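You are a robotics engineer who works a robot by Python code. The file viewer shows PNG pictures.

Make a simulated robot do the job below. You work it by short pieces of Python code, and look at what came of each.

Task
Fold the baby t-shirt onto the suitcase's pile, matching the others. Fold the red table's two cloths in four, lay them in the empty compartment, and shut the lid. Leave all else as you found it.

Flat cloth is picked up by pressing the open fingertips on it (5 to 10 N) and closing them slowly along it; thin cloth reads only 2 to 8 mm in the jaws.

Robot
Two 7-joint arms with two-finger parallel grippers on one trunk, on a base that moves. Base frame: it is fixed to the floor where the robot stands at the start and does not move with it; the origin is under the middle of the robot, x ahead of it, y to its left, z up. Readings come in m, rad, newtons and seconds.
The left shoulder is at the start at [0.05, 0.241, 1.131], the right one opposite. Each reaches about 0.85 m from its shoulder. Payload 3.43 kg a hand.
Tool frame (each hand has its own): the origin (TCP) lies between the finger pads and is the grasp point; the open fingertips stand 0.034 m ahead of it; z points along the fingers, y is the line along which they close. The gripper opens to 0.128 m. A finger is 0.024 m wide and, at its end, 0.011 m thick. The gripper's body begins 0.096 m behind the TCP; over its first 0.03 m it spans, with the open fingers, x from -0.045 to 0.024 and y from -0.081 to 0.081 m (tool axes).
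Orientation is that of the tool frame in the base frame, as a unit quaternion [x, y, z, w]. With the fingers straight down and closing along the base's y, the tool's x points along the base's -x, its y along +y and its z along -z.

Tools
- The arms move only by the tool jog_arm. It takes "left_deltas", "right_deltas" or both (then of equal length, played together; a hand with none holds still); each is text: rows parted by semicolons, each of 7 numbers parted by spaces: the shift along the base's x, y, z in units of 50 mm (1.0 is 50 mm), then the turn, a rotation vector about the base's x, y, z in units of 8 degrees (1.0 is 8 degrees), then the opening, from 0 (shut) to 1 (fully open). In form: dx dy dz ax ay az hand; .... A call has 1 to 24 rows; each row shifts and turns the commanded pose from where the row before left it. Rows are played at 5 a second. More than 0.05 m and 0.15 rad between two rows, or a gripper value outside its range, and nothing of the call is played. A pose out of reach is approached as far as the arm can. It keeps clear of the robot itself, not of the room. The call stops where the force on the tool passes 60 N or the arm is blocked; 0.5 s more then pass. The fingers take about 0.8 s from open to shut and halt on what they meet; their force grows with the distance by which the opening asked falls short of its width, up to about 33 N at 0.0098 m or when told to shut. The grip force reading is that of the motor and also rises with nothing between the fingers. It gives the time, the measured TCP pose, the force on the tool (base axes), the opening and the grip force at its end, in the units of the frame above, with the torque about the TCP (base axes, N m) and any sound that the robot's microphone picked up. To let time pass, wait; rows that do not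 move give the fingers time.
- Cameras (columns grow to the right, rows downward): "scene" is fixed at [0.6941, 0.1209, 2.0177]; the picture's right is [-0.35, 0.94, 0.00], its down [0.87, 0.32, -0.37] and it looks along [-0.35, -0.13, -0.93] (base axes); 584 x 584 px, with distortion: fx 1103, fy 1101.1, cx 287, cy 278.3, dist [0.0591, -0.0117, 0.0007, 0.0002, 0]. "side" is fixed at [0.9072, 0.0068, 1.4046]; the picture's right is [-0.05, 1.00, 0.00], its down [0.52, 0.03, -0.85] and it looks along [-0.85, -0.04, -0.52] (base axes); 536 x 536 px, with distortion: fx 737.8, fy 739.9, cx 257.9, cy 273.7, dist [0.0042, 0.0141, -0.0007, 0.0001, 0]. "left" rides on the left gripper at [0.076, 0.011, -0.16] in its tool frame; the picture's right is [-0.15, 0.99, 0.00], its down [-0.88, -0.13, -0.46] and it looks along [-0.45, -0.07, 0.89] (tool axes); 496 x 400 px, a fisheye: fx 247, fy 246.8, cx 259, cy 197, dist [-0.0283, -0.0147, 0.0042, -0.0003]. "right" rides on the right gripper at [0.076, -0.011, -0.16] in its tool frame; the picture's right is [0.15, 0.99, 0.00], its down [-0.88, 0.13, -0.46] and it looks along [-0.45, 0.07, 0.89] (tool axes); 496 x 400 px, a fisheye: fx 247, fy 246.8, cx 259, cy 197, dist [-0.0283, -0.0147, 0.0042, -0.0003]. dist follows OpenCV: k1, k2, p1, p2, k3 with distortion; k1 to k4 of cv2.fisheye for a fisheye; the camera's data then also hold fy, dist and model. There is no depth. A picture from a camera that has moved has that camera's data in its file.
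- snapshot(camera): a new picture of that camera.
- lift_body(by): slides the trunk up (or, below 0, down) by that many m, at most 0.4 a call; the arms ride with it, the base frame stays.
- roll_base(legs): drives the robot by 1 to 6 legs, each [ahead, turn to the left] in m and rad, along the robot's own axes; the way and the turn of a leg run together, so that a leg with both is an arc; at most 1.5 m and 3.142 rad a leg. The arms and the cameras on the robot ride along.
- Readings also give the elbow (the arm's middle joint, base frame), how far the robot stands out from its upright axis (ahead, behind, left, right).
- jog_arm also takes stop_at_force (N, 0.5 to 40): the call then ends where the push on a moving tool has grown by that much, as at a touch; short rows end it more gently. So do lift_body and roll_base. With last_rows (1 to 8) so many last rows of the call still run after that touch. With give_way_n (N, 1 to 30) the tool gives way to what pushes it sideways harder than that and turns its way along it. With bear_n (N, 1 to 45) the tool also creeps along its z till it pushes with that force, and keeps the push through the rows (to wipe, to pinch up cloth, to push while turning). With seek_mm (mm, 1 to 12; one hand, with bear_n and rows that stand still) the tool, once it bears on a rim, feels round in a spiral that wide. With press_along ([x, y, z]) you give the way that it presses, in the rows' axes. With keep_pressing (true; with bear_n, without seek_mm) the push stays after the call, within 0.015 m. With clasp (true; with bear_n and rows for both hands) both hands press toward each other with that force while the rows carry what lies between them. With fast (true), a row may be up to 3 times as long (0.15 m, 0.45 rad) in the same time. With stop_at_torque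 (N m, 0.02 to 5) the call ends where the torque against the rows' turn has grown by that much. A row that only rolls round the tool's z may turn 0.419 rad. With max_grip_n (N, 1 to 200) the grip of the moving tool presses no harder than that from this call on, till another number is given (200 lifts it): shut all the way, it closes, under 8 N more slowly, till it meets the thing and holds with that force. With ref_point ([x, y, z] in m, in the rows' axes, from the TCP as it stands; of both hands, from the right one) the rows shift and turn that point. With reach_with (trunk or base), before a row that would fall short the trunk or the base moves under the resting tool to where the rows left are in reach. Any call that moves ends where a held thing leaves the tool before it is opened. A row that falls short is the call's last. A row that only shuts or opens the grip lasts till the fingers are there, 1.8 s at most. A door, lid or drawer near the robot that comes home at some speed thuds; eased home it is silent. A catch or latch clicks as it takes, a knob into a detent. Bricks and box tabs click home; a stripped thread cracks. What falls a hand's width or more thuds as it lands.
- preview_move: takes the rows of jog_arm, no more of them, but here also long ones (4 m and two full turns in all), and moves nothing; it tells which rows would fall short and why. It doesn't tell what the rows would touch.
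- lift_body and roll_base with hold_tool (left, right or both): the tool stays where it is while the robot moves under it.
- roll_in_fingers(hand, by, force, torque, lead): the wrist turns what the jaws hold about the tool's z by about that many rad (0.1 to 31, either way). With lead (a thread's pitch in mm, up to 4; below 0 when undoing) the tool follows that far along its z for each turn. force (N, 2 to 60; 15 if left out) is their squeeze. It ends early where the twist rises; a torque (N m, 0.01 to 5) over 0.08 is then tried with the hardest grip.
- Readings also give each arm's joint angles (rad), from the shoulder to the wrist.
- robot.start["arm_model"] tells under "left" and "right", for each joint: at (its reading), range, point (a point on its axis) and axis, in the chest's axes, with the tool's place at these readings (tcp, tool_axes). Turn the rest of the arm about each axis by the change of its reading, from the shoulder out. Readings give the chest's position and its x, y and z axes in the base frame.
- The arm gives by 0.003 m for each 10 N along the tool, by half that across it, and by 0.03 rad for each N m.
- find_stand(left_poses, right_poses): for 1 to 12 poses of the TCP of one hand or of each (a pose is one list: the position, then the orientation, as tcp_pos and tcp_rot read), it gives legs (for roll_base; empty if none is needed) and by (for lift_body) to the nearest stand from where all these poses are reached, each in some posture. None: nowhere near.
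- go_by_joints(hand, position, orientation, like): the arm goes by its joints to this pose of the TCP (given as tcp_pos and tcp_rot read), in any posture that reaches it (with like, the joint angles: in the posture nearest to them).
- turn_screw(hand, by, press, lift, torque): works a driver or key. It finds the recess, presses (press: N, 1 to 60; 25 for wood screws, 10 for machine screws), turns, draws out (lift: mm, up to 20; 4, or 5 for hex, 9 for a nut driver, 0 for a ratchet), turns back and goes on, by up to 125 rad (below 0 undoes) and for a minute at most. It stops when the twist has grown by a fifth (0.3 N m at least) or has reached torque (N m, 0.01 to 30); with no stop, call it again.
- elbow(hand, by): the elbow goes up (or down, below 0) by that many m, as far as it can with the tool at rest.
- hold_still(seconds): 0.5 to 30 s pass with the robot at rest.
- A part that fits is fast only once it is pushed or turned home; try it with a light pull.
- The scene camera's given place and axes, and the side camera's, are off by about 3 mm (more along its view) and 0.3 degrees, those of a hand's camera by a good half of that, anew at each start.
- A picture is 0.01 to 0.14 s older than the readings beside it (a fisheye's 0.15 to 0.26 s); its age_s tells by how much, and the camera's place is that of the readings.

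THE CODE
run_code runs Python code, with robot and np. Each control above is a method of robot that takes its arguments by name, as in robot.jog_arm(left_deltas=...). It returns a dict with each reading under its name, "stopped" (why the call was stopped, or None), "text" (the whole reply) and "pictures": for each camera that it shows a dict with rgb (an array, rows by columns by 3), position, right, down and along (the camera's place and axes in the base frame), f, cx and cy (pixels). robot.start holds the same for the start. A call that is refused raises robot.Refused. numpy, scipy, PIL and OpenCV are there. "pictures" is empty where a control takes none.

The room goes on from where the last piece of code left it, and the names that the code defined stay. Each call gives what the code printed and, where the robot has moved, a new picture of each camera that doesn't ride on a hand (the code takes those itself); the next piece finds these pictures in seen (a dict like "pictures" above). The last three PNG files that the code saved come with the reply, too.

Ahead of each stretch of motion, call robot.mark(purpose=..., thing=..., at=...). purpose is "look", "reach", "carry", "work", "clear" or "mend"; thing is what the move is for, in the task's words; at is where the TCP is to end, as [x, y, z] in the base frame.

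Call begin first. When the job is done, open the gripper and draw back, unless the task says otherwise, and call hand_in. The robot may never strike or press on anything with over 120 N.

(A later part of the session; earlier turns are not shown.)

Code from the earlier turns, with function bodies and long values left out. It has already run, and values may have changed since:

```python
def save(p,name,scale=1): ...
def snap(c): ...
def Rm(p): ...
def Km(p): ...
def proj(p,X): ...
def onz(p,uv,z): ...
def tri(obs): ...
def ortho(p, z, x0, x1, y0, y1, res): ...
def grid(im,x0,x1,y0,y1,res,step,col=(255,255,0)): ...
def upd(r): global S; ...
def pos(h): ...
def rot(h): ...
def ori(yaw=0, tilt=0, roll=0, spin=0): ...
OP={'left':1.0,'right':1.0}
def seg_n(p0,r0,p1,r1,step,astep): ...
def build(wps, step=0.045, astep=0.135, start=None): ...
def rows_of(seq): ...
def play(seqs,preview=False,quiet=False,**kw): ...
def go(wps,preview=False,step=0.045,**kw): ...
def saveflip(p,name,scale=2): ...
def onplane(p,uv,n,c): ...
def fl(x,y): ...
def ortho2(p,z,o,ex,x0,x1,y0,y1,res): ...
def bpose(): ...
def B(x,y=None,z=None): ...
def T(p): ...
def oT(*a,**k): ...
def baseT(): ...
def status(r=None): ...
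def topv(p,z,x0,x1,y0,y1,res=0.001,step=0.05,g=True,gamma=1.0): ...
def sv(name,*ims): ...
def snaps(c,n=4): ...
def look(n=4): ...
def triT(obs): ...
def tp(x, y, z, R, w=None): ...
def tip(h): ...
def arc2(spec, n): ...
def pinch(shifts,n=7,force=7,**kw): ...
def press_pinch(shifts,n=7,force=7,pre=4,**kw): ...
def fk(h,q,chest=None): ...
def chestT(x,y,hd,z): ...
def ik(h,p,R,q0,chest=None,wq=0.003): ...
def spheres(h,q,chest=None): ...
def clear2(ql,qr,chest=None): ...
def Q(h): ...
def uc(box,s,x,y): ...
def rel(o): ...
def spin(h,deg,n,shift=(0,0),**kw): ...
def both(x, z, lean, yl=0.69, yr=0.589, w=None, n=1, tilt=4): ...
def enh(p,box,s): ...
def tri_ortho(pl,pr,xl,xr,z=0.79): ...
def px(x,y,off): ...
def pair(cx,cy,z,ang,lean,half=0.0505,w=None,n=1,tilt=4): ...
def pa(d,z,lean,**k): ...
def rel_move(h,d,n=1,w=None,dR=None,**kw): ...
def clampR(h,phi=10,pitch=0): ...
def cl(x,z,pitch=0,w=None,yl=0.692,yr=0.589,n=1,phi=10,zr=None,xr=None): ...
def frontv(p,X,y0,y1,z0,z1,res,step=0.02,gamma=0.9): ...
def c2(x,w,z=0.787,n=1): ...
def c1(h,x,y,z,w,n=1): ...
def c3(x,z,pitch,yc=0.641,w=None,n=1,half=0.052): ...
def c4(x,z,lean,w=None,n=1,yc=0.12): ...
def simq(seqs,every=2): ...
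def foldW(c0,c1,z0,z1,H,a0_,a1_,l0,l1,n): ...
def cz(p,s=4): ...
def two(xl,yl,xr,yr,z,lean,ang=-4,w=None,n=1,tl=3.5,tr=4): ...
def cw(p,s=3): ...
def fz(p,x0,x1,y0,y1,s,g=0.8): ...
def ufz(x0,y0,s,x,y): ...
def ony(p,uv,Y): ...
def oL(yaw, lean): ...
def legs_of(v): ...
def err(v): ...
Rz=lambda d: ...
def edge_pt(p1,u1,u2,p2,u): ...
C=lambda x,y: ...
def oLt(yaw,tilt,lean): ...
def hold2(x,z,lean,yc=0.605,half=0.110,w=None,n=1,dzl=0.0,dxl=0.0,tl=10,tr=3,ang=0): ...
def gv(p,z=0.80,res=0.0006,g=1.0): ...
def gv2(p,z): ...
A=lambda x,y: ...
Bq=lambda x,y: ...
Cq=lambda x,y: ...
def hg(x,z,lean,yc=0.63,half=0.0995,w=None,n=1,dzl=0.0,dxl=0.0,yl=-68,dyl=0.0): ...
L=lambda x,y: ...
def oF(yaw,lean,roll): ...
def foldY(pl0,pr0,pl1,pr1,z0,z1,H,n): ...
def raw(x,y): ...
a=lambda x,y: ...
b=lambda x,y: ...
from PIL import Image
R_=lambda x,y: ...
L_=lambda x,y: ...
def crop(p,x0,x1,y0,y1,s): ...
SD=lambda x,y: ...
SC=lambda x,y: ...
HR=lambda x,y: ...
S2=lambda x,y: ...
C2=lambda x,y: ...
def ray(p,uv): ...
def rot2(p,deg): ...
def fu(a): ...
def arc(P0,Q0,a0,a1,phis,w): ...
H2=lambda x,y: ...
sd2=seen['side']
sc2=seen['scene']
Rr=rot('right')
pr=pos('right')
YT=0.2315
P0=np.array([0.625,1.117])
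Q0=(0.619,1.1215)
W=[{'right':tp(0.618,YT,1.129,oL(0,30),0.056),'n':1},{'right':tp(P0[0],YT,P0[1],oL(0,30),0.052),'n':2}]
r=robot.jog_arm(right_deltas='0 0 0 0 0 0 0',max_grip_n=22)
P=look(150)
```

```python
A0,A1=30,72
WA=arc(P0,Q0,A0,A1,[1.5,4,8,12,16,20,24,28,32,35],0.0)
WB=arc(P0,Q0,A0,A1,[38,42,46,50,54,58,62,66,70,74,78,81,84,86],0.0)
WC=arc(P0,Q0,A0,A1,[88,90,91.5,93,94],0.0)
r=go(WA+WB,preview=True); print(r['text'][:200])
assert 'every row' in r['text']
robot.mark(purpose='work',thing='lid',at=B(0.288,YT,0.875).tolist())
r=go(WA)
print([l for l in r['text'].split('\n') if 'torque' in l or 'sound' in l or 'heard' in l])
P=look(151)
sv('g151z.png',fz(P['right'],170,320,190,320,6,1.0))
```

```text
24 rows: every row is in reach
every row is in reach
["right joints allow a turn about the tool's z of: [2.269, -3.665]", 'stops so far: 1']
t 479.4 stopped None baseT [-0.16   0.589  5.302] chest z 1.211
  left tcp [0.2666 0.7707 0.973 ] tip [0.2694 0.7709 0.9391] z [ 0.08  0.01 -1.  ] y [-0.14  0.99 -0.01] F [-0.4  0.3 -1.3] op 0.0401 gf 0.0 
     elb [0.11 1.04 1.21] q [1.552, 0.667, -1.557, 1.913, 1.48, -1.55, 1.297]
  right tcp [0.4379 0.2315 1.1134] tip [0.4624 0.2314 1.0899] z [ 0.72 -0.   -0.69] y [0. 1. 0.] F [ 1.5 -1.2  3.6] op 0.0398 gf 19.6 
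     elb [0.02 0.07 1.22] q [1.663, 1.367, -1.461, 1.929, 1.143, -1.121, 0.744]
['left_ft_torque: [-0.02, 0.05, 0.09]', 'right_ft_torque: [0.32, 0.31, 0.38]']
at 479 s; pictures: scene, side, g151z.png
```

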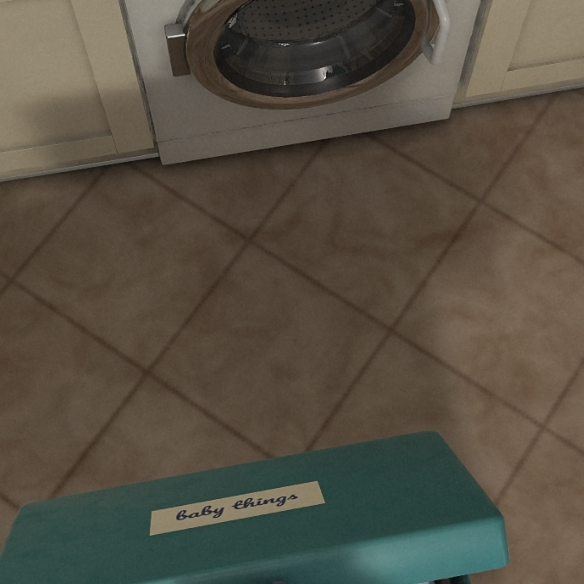

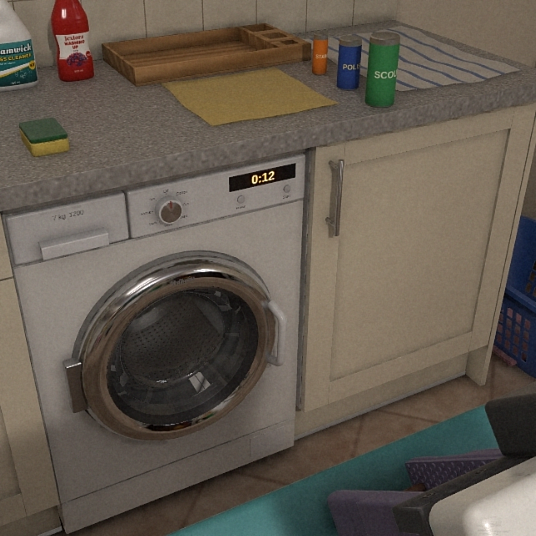

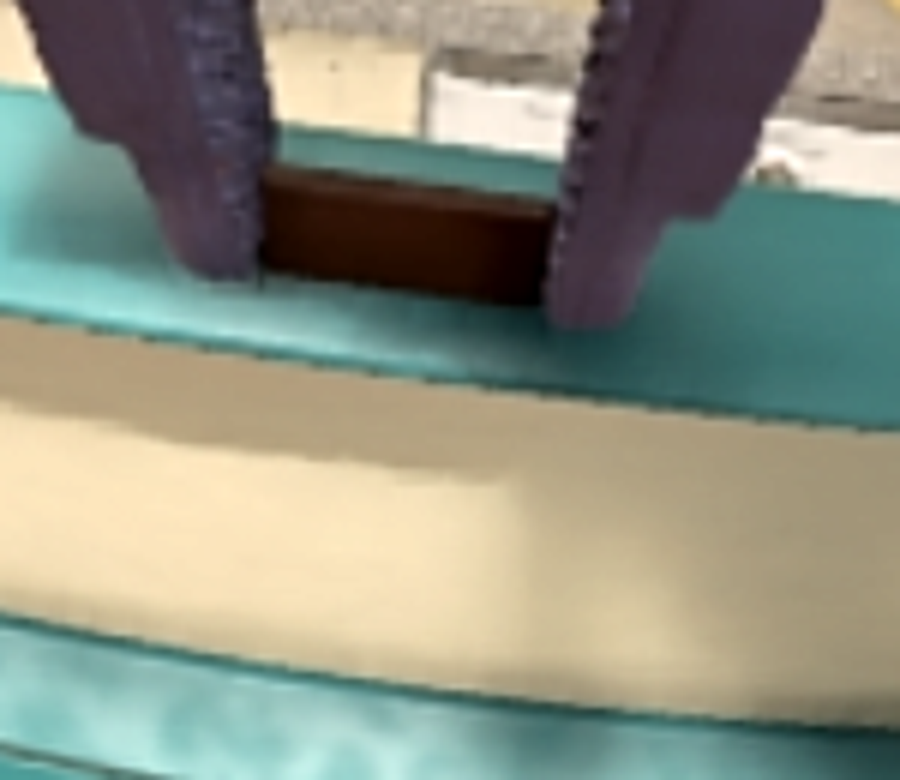

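```python
r=go(WB)
print([l for l in r['text'].split('\n') if 'torque' in l or 'sound' in l or 'heard' in l])
P=look(152)
saveflip(P['right'],'g152r.png')
sv('g152y.png',fz(P['left'],375,496,90,250,6,1.0))
```

```text
["right joints allow a turn about the tool's z of: [0.873, -5.061]", 'stops so far: 1']
t 482.7 stopped None baseT [-0.16   0.589  5.302] chest z 1.2109
  left tcp [0.267  0.7707 0.9728] tip [0.2698 0.7709 0.9389] z [ 0.08  0.01 -1.  ] y [-0.14  0.99 -0.01] F [-0.4  0.5 -1.5] op 0.0401 gf 0.0 
     elb [0.11 1.04 1.21] q [1.552, 0.667, -1.557, 1.913, 1.48, -1.55, 1.297]
  right tcp [0.2951 0.2312 0.9102] tip [0.3267 0.2312 0.8977] z [ 0.93  0.   -0.37] y [-0.  1. -0.] F [ 4.1  1.4 -2.5] op 0.0397 gf 19.4 
     elb [-0.05  0.05  1.2 ] q [1.227, 1.599, -2.182, 2.264, -0.752, -0.918, 2.157]
['left_ft_torque: [0.02, 0.06, 0.04]', 'right_ft_torque: [-0.04, 0.57, -0.04]']
at 483 s; pictures: scene, side, g152r.png, g152y.png
```

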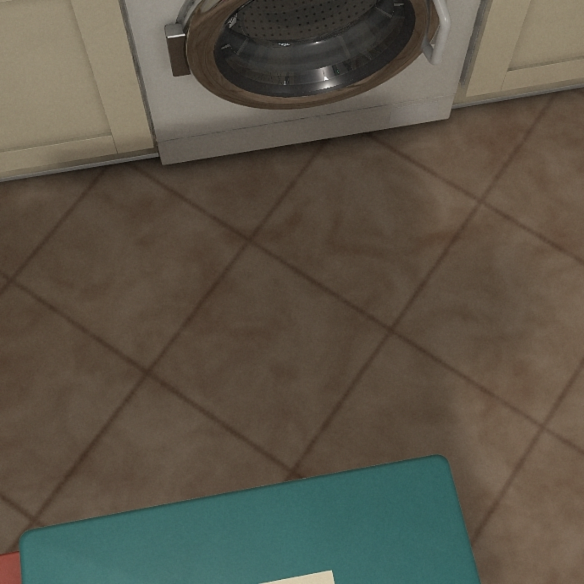

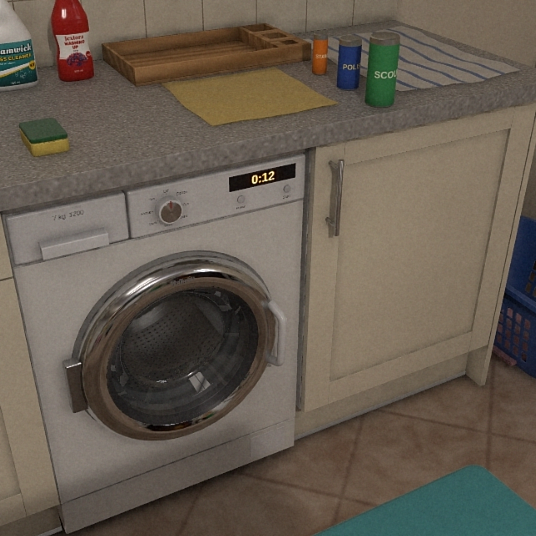

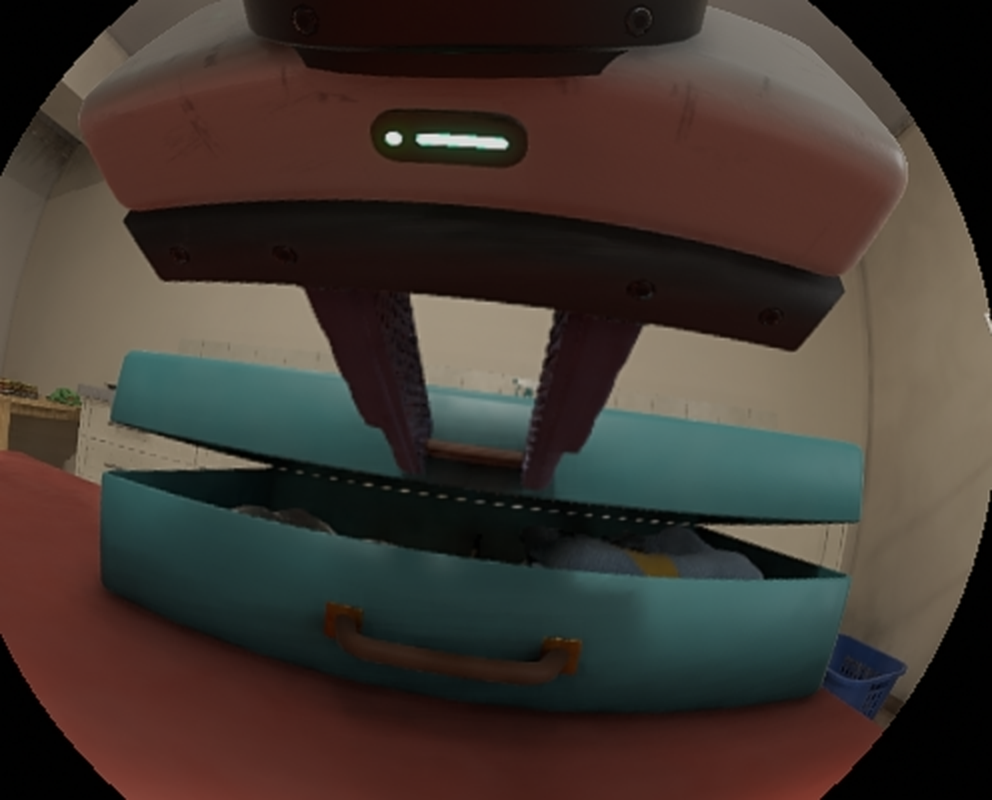

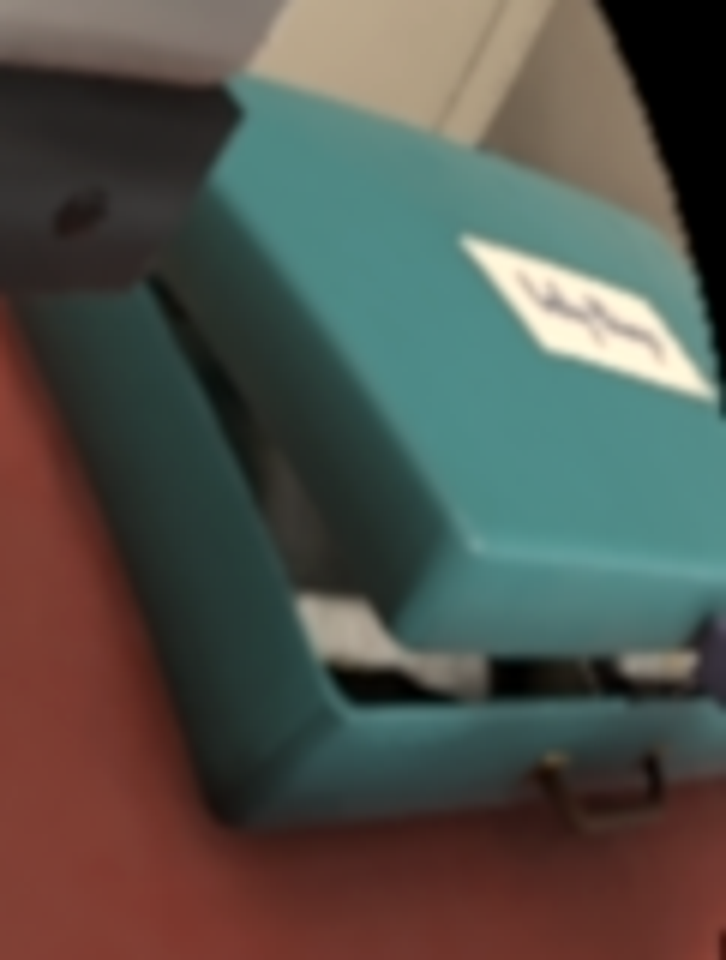

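```python
WC=arc(P0,Q0,A0,A1-1,[88,90,91.5,92.5,93.3,94,94.6,95.2],0.0)
r=go(WC,preview=True); print(r['text'][:200])
assert 'every row' in r['text']
r=go(WC,stop_at_force=10)
print(r['text'])
P=look(153)
saveflip(P['right'],'g153r.png')
sv('g153y.png',fz(P['left'],375,496,90,250,6,1.0))
```

```text
8 rows: every row is in reach
every row is in reach
["right joints allow a turn about the tool's z of: [0.698, -5.236]", 'heard: thud', 'stops so far: 1', "stopped in row 7 (right hand): the force on the tool changed by as much as was asked; the commanded pose now lies on the row's line, as far along as the tool got"]
t 485.0 stopped stopped in row 7 (right hand): the force on the tool changed by as much as was asked; the commanded pose now lies on the row's line, as far along as the tool got baseT [-0.16   0.589  5.302] chest z 1.2109
  left tcp [0.267  0.7707 0.9727] tip [0.2698 0.7709 0.9388] z [ 0.08  0.01 -1.  ] y [-0.14  0.99 -0.01] F [-0.2  0.2 -1.5] op 0.0401 gf 0.0 
     elb [0.11 1.04 1.21] q [1.552, 0.667, -1.557, 1.913, 1.48, -1.55, 1.297]
  right tcp [0.29   0.2314 0.8799] tip [0.3223 0.2313 0.869 ] z [ 0.95 -0.   -0.32] y [ 0.  1. -0.] F [ 7.4 -2.4 -0.9] op 0.0398 gf 20.0 
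     elb [-0.02  0.05  1.18] q [1.131, 1.477, -2.231, 2.162, -0.902, -1.07, 2.314]
t: 485.0
left_tcp_pos: [1.0688, -0.3035, 0.9727]
left_tcp_rot: [0.941, 0.335, -0.04, 0.011]
left_contact_force: [0.3, -0.1, -1.5]
left_ft_torque: [-0.03, -0.05, 0.06]
left_opening: 0.0401
left_finger_force: 0.0
left_joint angles: [1.552, 0.667, -1.557, 1.913, 1.48, -1.55, 1.297]
left_elbow: [1.342, -0.448, 1.206]
right_tcp_pos: [0.7713, 0.1469, 0.8799]
right_tcp_rot: [0.783, 0.217, -0.562, 0.155]
right_contact_force: [-7.6, -1.8, -0.9]
right_ft_torque: [0.16, 0.32, 0.39]
right_opening: 0.0398
right_finger_force: 20.0
right_joint angles: [1.131, 1.477, -2.231, 2.162, -0.902, -1.07, 2.314]
right_elbow: [0.947, 0.46, 1.181]
right joints allow a turn about the tool's z of: [0.698, -5.236]
trunk travel left (down, up): [-0.382, 0.019]
robot x, y, heading: [1.3411, 0.072, -2.508]
stands out: [0.48, 0.28, 0.48, 0.61]
chest position: [1.3408, 0.069, 1.2109]
chest axes: [[-0.8053, -0.5929, -0.0002], [0.5929, -0.8053, 0.0], [-0.0002, -0.0001, 1.0]]
heard: thud
stops so far: 1
stopped in row 7 (right hand): the force on the tool changed by as much as was asked; the commanded pose now lies on the row's line, as far along as the tool got
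at 485 s; pictures: scene, side, g153r.png, g153y.png
```

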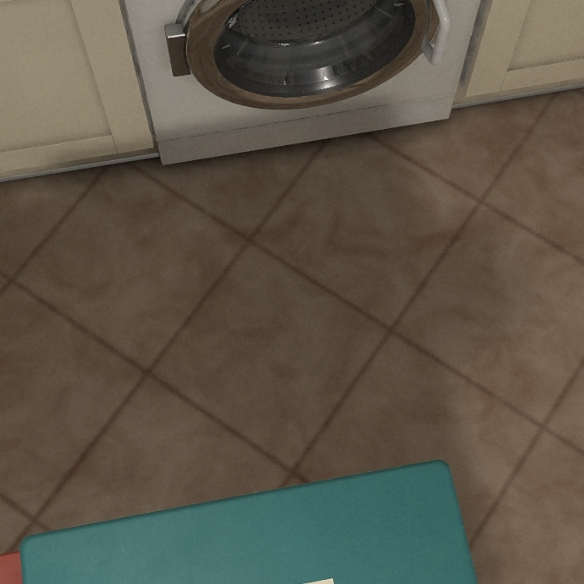

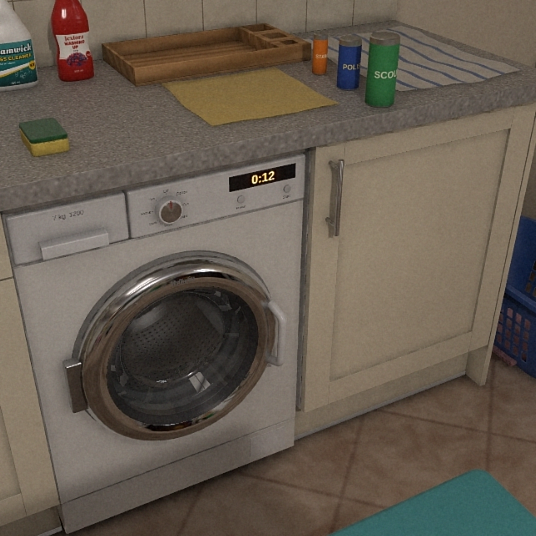

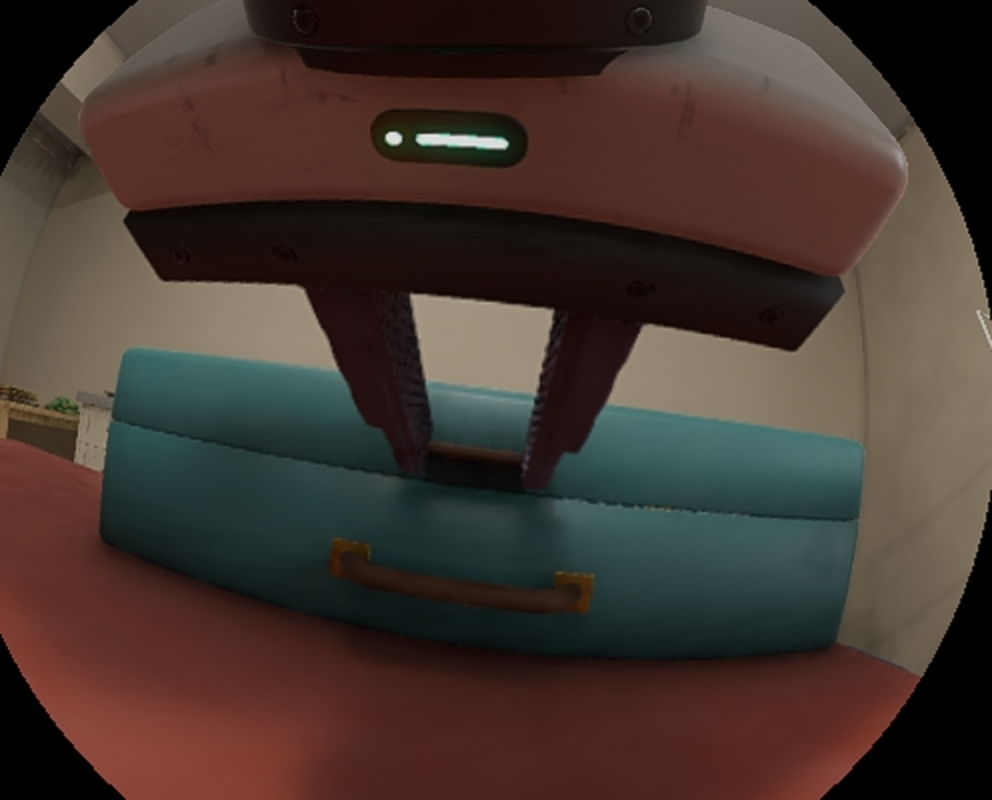

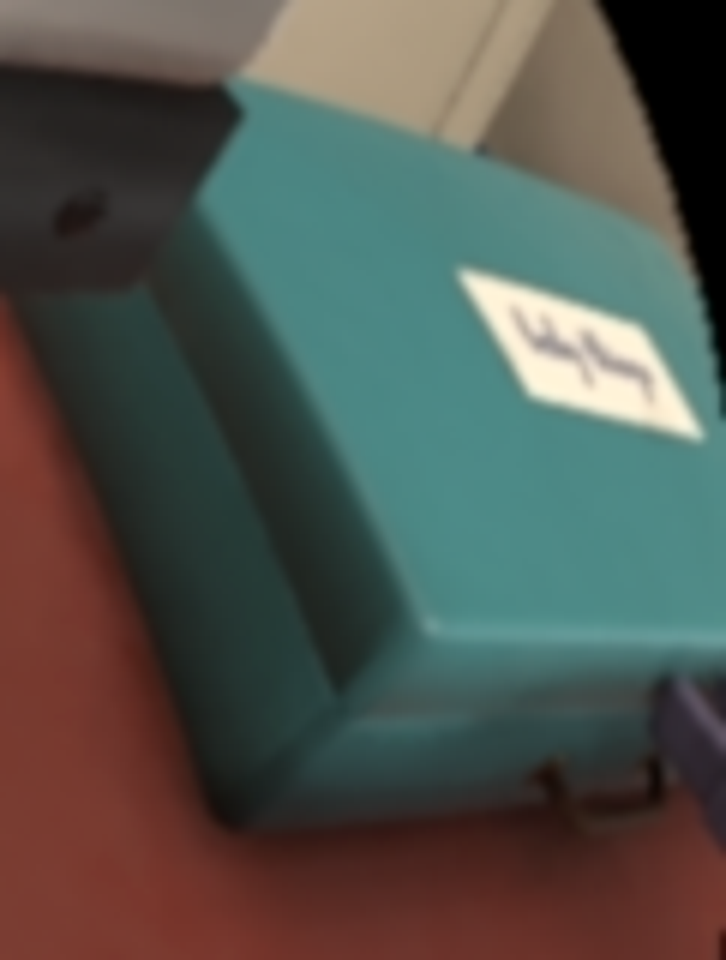

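```python
sv('g153z.png',fz(P['right'],40,440,165,345,3,0.8))
W=[{'right':tp(0.3223,YT,0.869,oL(0,71),0.062),'left':tp(0.2698,0.7709,0.9388,oF(8,5,0),0.05),'n':2},
   {'right':tp(0.295,YT,0.882,oL(0,68),0.075),'left':tp(0.255,0.775,0.945,oF(8,8,0),0.065),'n':2},
   {'right':tp(0.24,0.225,0.95,oL(0,42),0.10),'left':tp(0.21,0.785,0.97,oF(8,15,0),0.10),'n':4}]
r=go(W,preview=True); print(r['text'][:300])
assert 'every row' in r['text']
robot.mark(purpose='clear',thing='lid',at=B(0.217,0.225,0.975).tolist())
r=go(W)
print([l for l in r['text'].split('\n') if 'heard' in l])
P=look(154)
saveflip(P['right'],'g154r.png'); saveflip(P['left'],'g154l.png')
```

```text
8 rows: right hand would fall short: row 7, 8 (row 7: joint 4 at its end (1 is at the shoulder); short by 0.019 m and 0.087 rad; the last pose is in reach with the trunk moved by -0.2 m; with reach_with the robot looks for a place from which the rows are in reach)
right hand would fall short: row 7, 8 (row 7: joint 4 at its end (1 is at the shoulder); short by 0.019 m and 0.087 rad; the last pose is in reach with the trunk moved by -0.2 m; with reach_with the robot looks for a place from which the rows are in reach)
Traceback (most recent call last):
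  File "code203", line 6, in <module>
    assert 'every row' in r['text']
           ^^^^^^^^^^^^^^^^^^^^^^^^
AssertionError
at 485 s; pictures: scene, side, g153z.png
```

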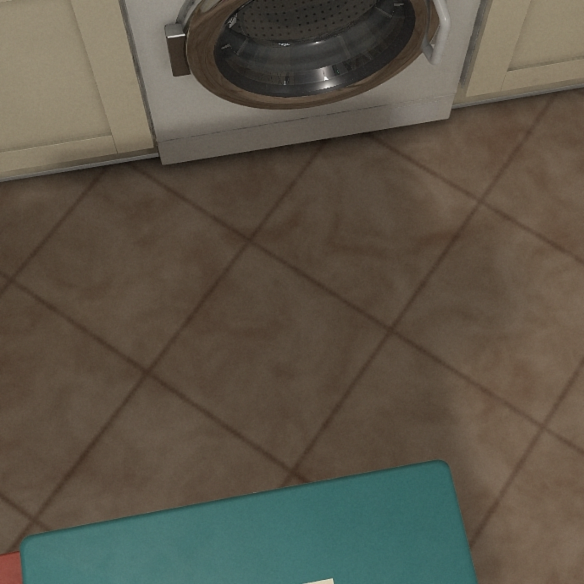

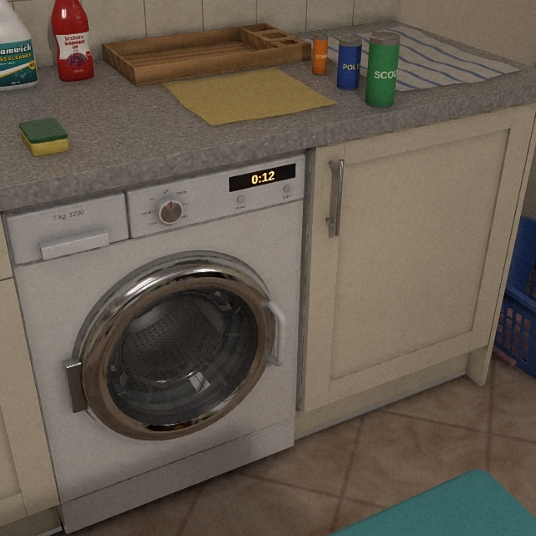

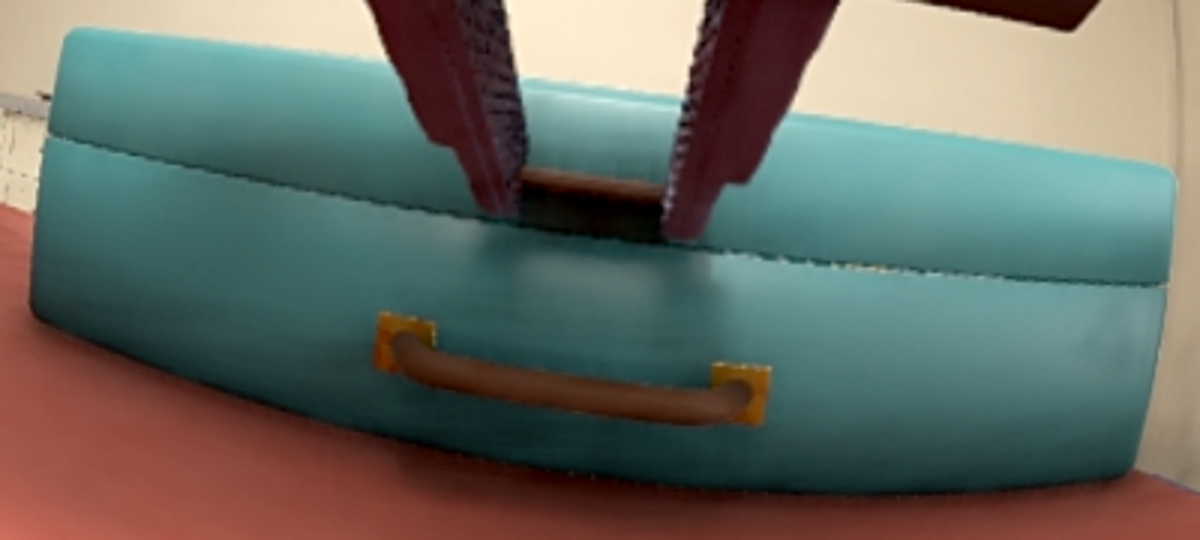

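```python
W=[{'right':tp(0.3223,YT,0.869,oL(0,71),0.062),'left':tp(0.2698,0.7709,0.9388,oF(8,5,0),0.05),'n':2},
   {'right':tp(0.292,YT,0.878,oL(0,66),0.075),'left':tp(0.258,0.775,0.943,oF(8,6,0),0.065),'n':2},
   {'right':tp(0.255,0.19,0.885,oL(0,44),0.09),'left':tp(0.235,0.785,0.95,oF(8,8,0),0.085),'n':3},
   {'right':tp(0.21,0.15,0.90,oL(0,20),0.10),'left':tp(0.21,0.795,0.955,oF(8,10,0),0.10),'n':4}]
r=go(W,preview=True); print(r['text'][:300])
assert 'every row' in r['text']
robot.mark(purpose='clear',thing='lid',at=B(0.198,0.15,0.932).tolist())
r=go(W)
print([l for l in r['text'].split('\n') if 'heard' in l])
P=look(155)
saveflip(P['right'],'g155r.png'); saveflip(P['left'],'g155l.png')
```

```text
11 rows: every row is in reach
every row is in reach
["left joints allow a turn about the tool's z of: [4.363, -1.571]", "right joints allow a turn about the tool's z of: [2.443, -6.283]", 'stops so far: 1']
t 487.6 stopped None baseT [-0.16   0.589  5.302] chest z 1.2101
  left tcp [0.2046 0.7949 0.9886] tip [0.2105 0.7951 0.9551] z [ 0.17  0.01 -0.98] y [-0.14  0.99 -0.02] F [-0.1 -0.9 -0.5] op 0.1002 gf 0.1 
     elb [0.06 1.08 1.21] q [1.569, 0.86, -1.529, 2.257, 1.424, -1.562, 1.443]
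  right tcp [0.1975 0.1504 0.9318] tip [0.2089 0.1504 0.8998] z [ 0.33  0.   -0.94] y [-0.  1.  0.] F [ 4.2 -0.3 -1.5] op 0.1003 gf 0.1 
     elb [-0.1   0.08  1.34] q [0.4, 2.089, -0.974, 2.262, 1.424, -0.585, 0.581]
[]
at 488 s; pictures: scene, side, g155r.png, g155l.png
```

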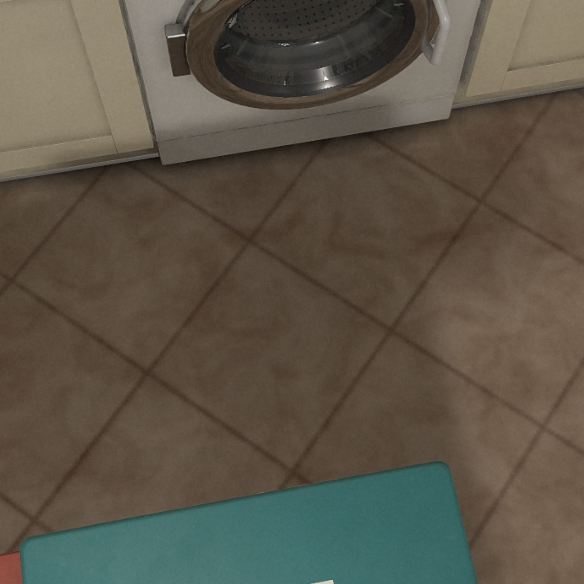

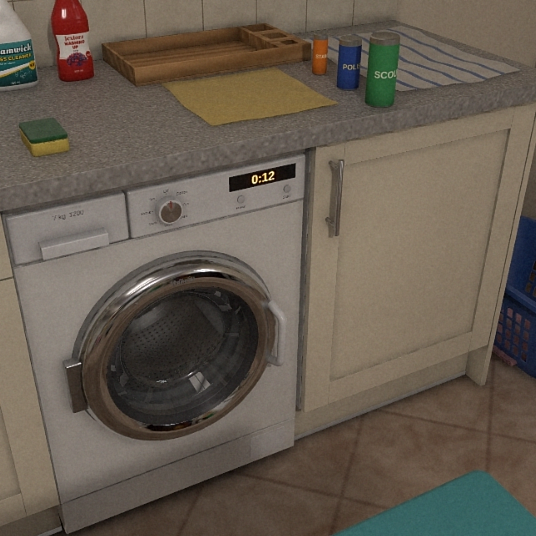

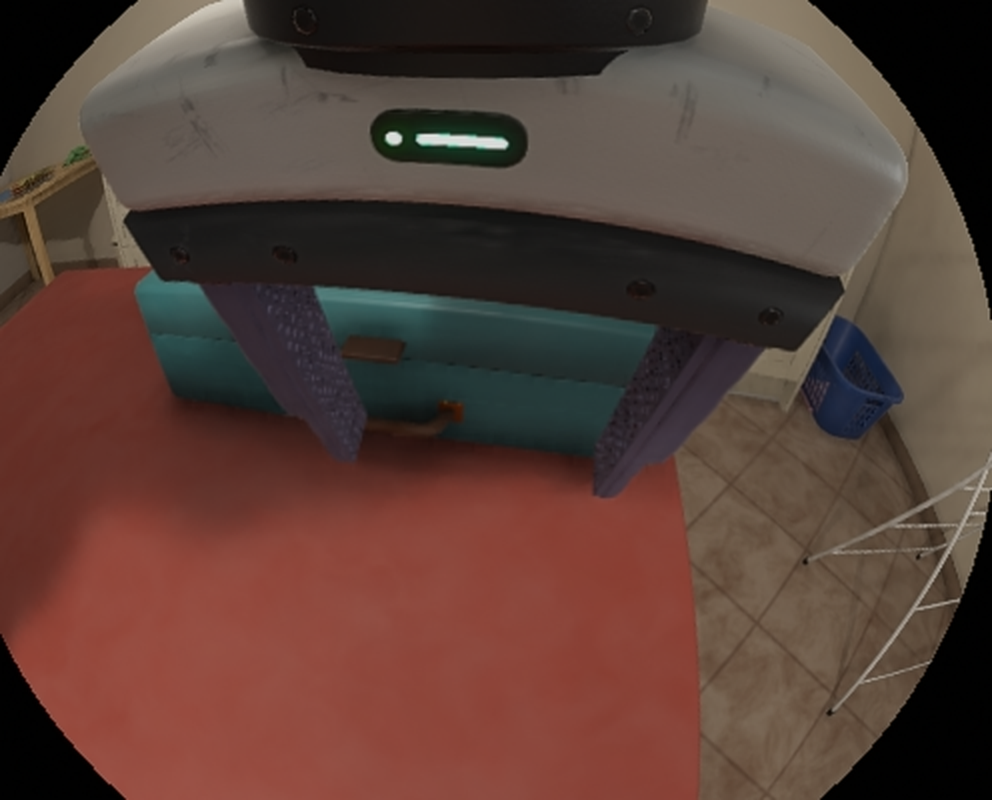

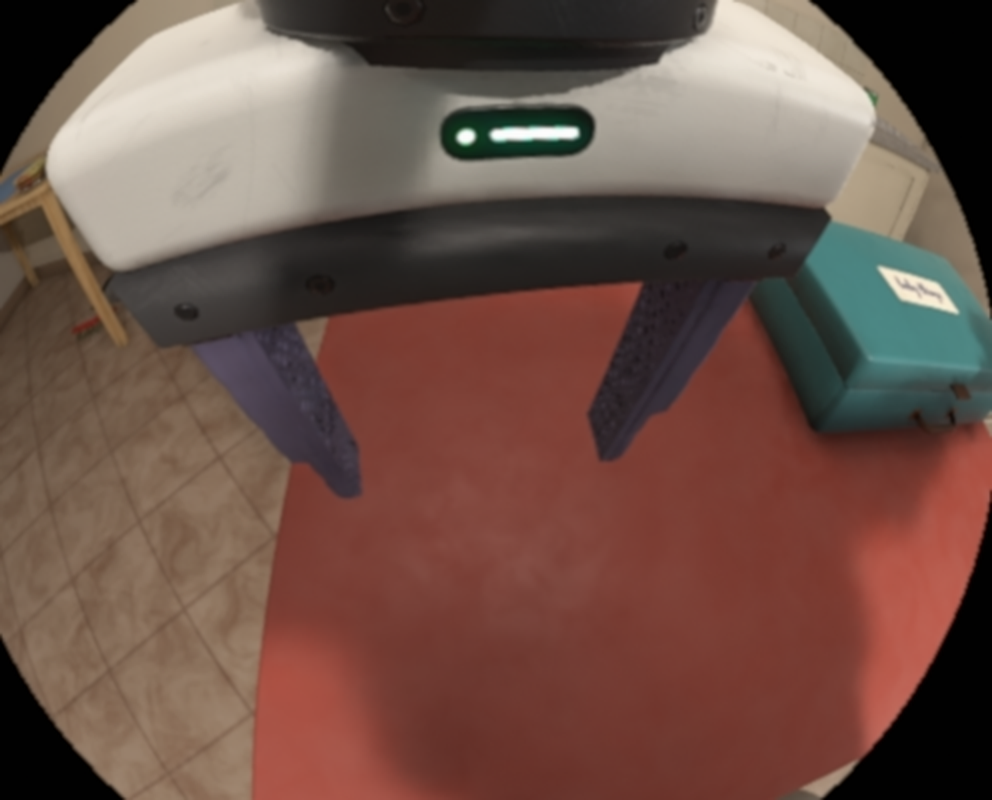

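Request:
hand_in()

```text
Handed in.
```

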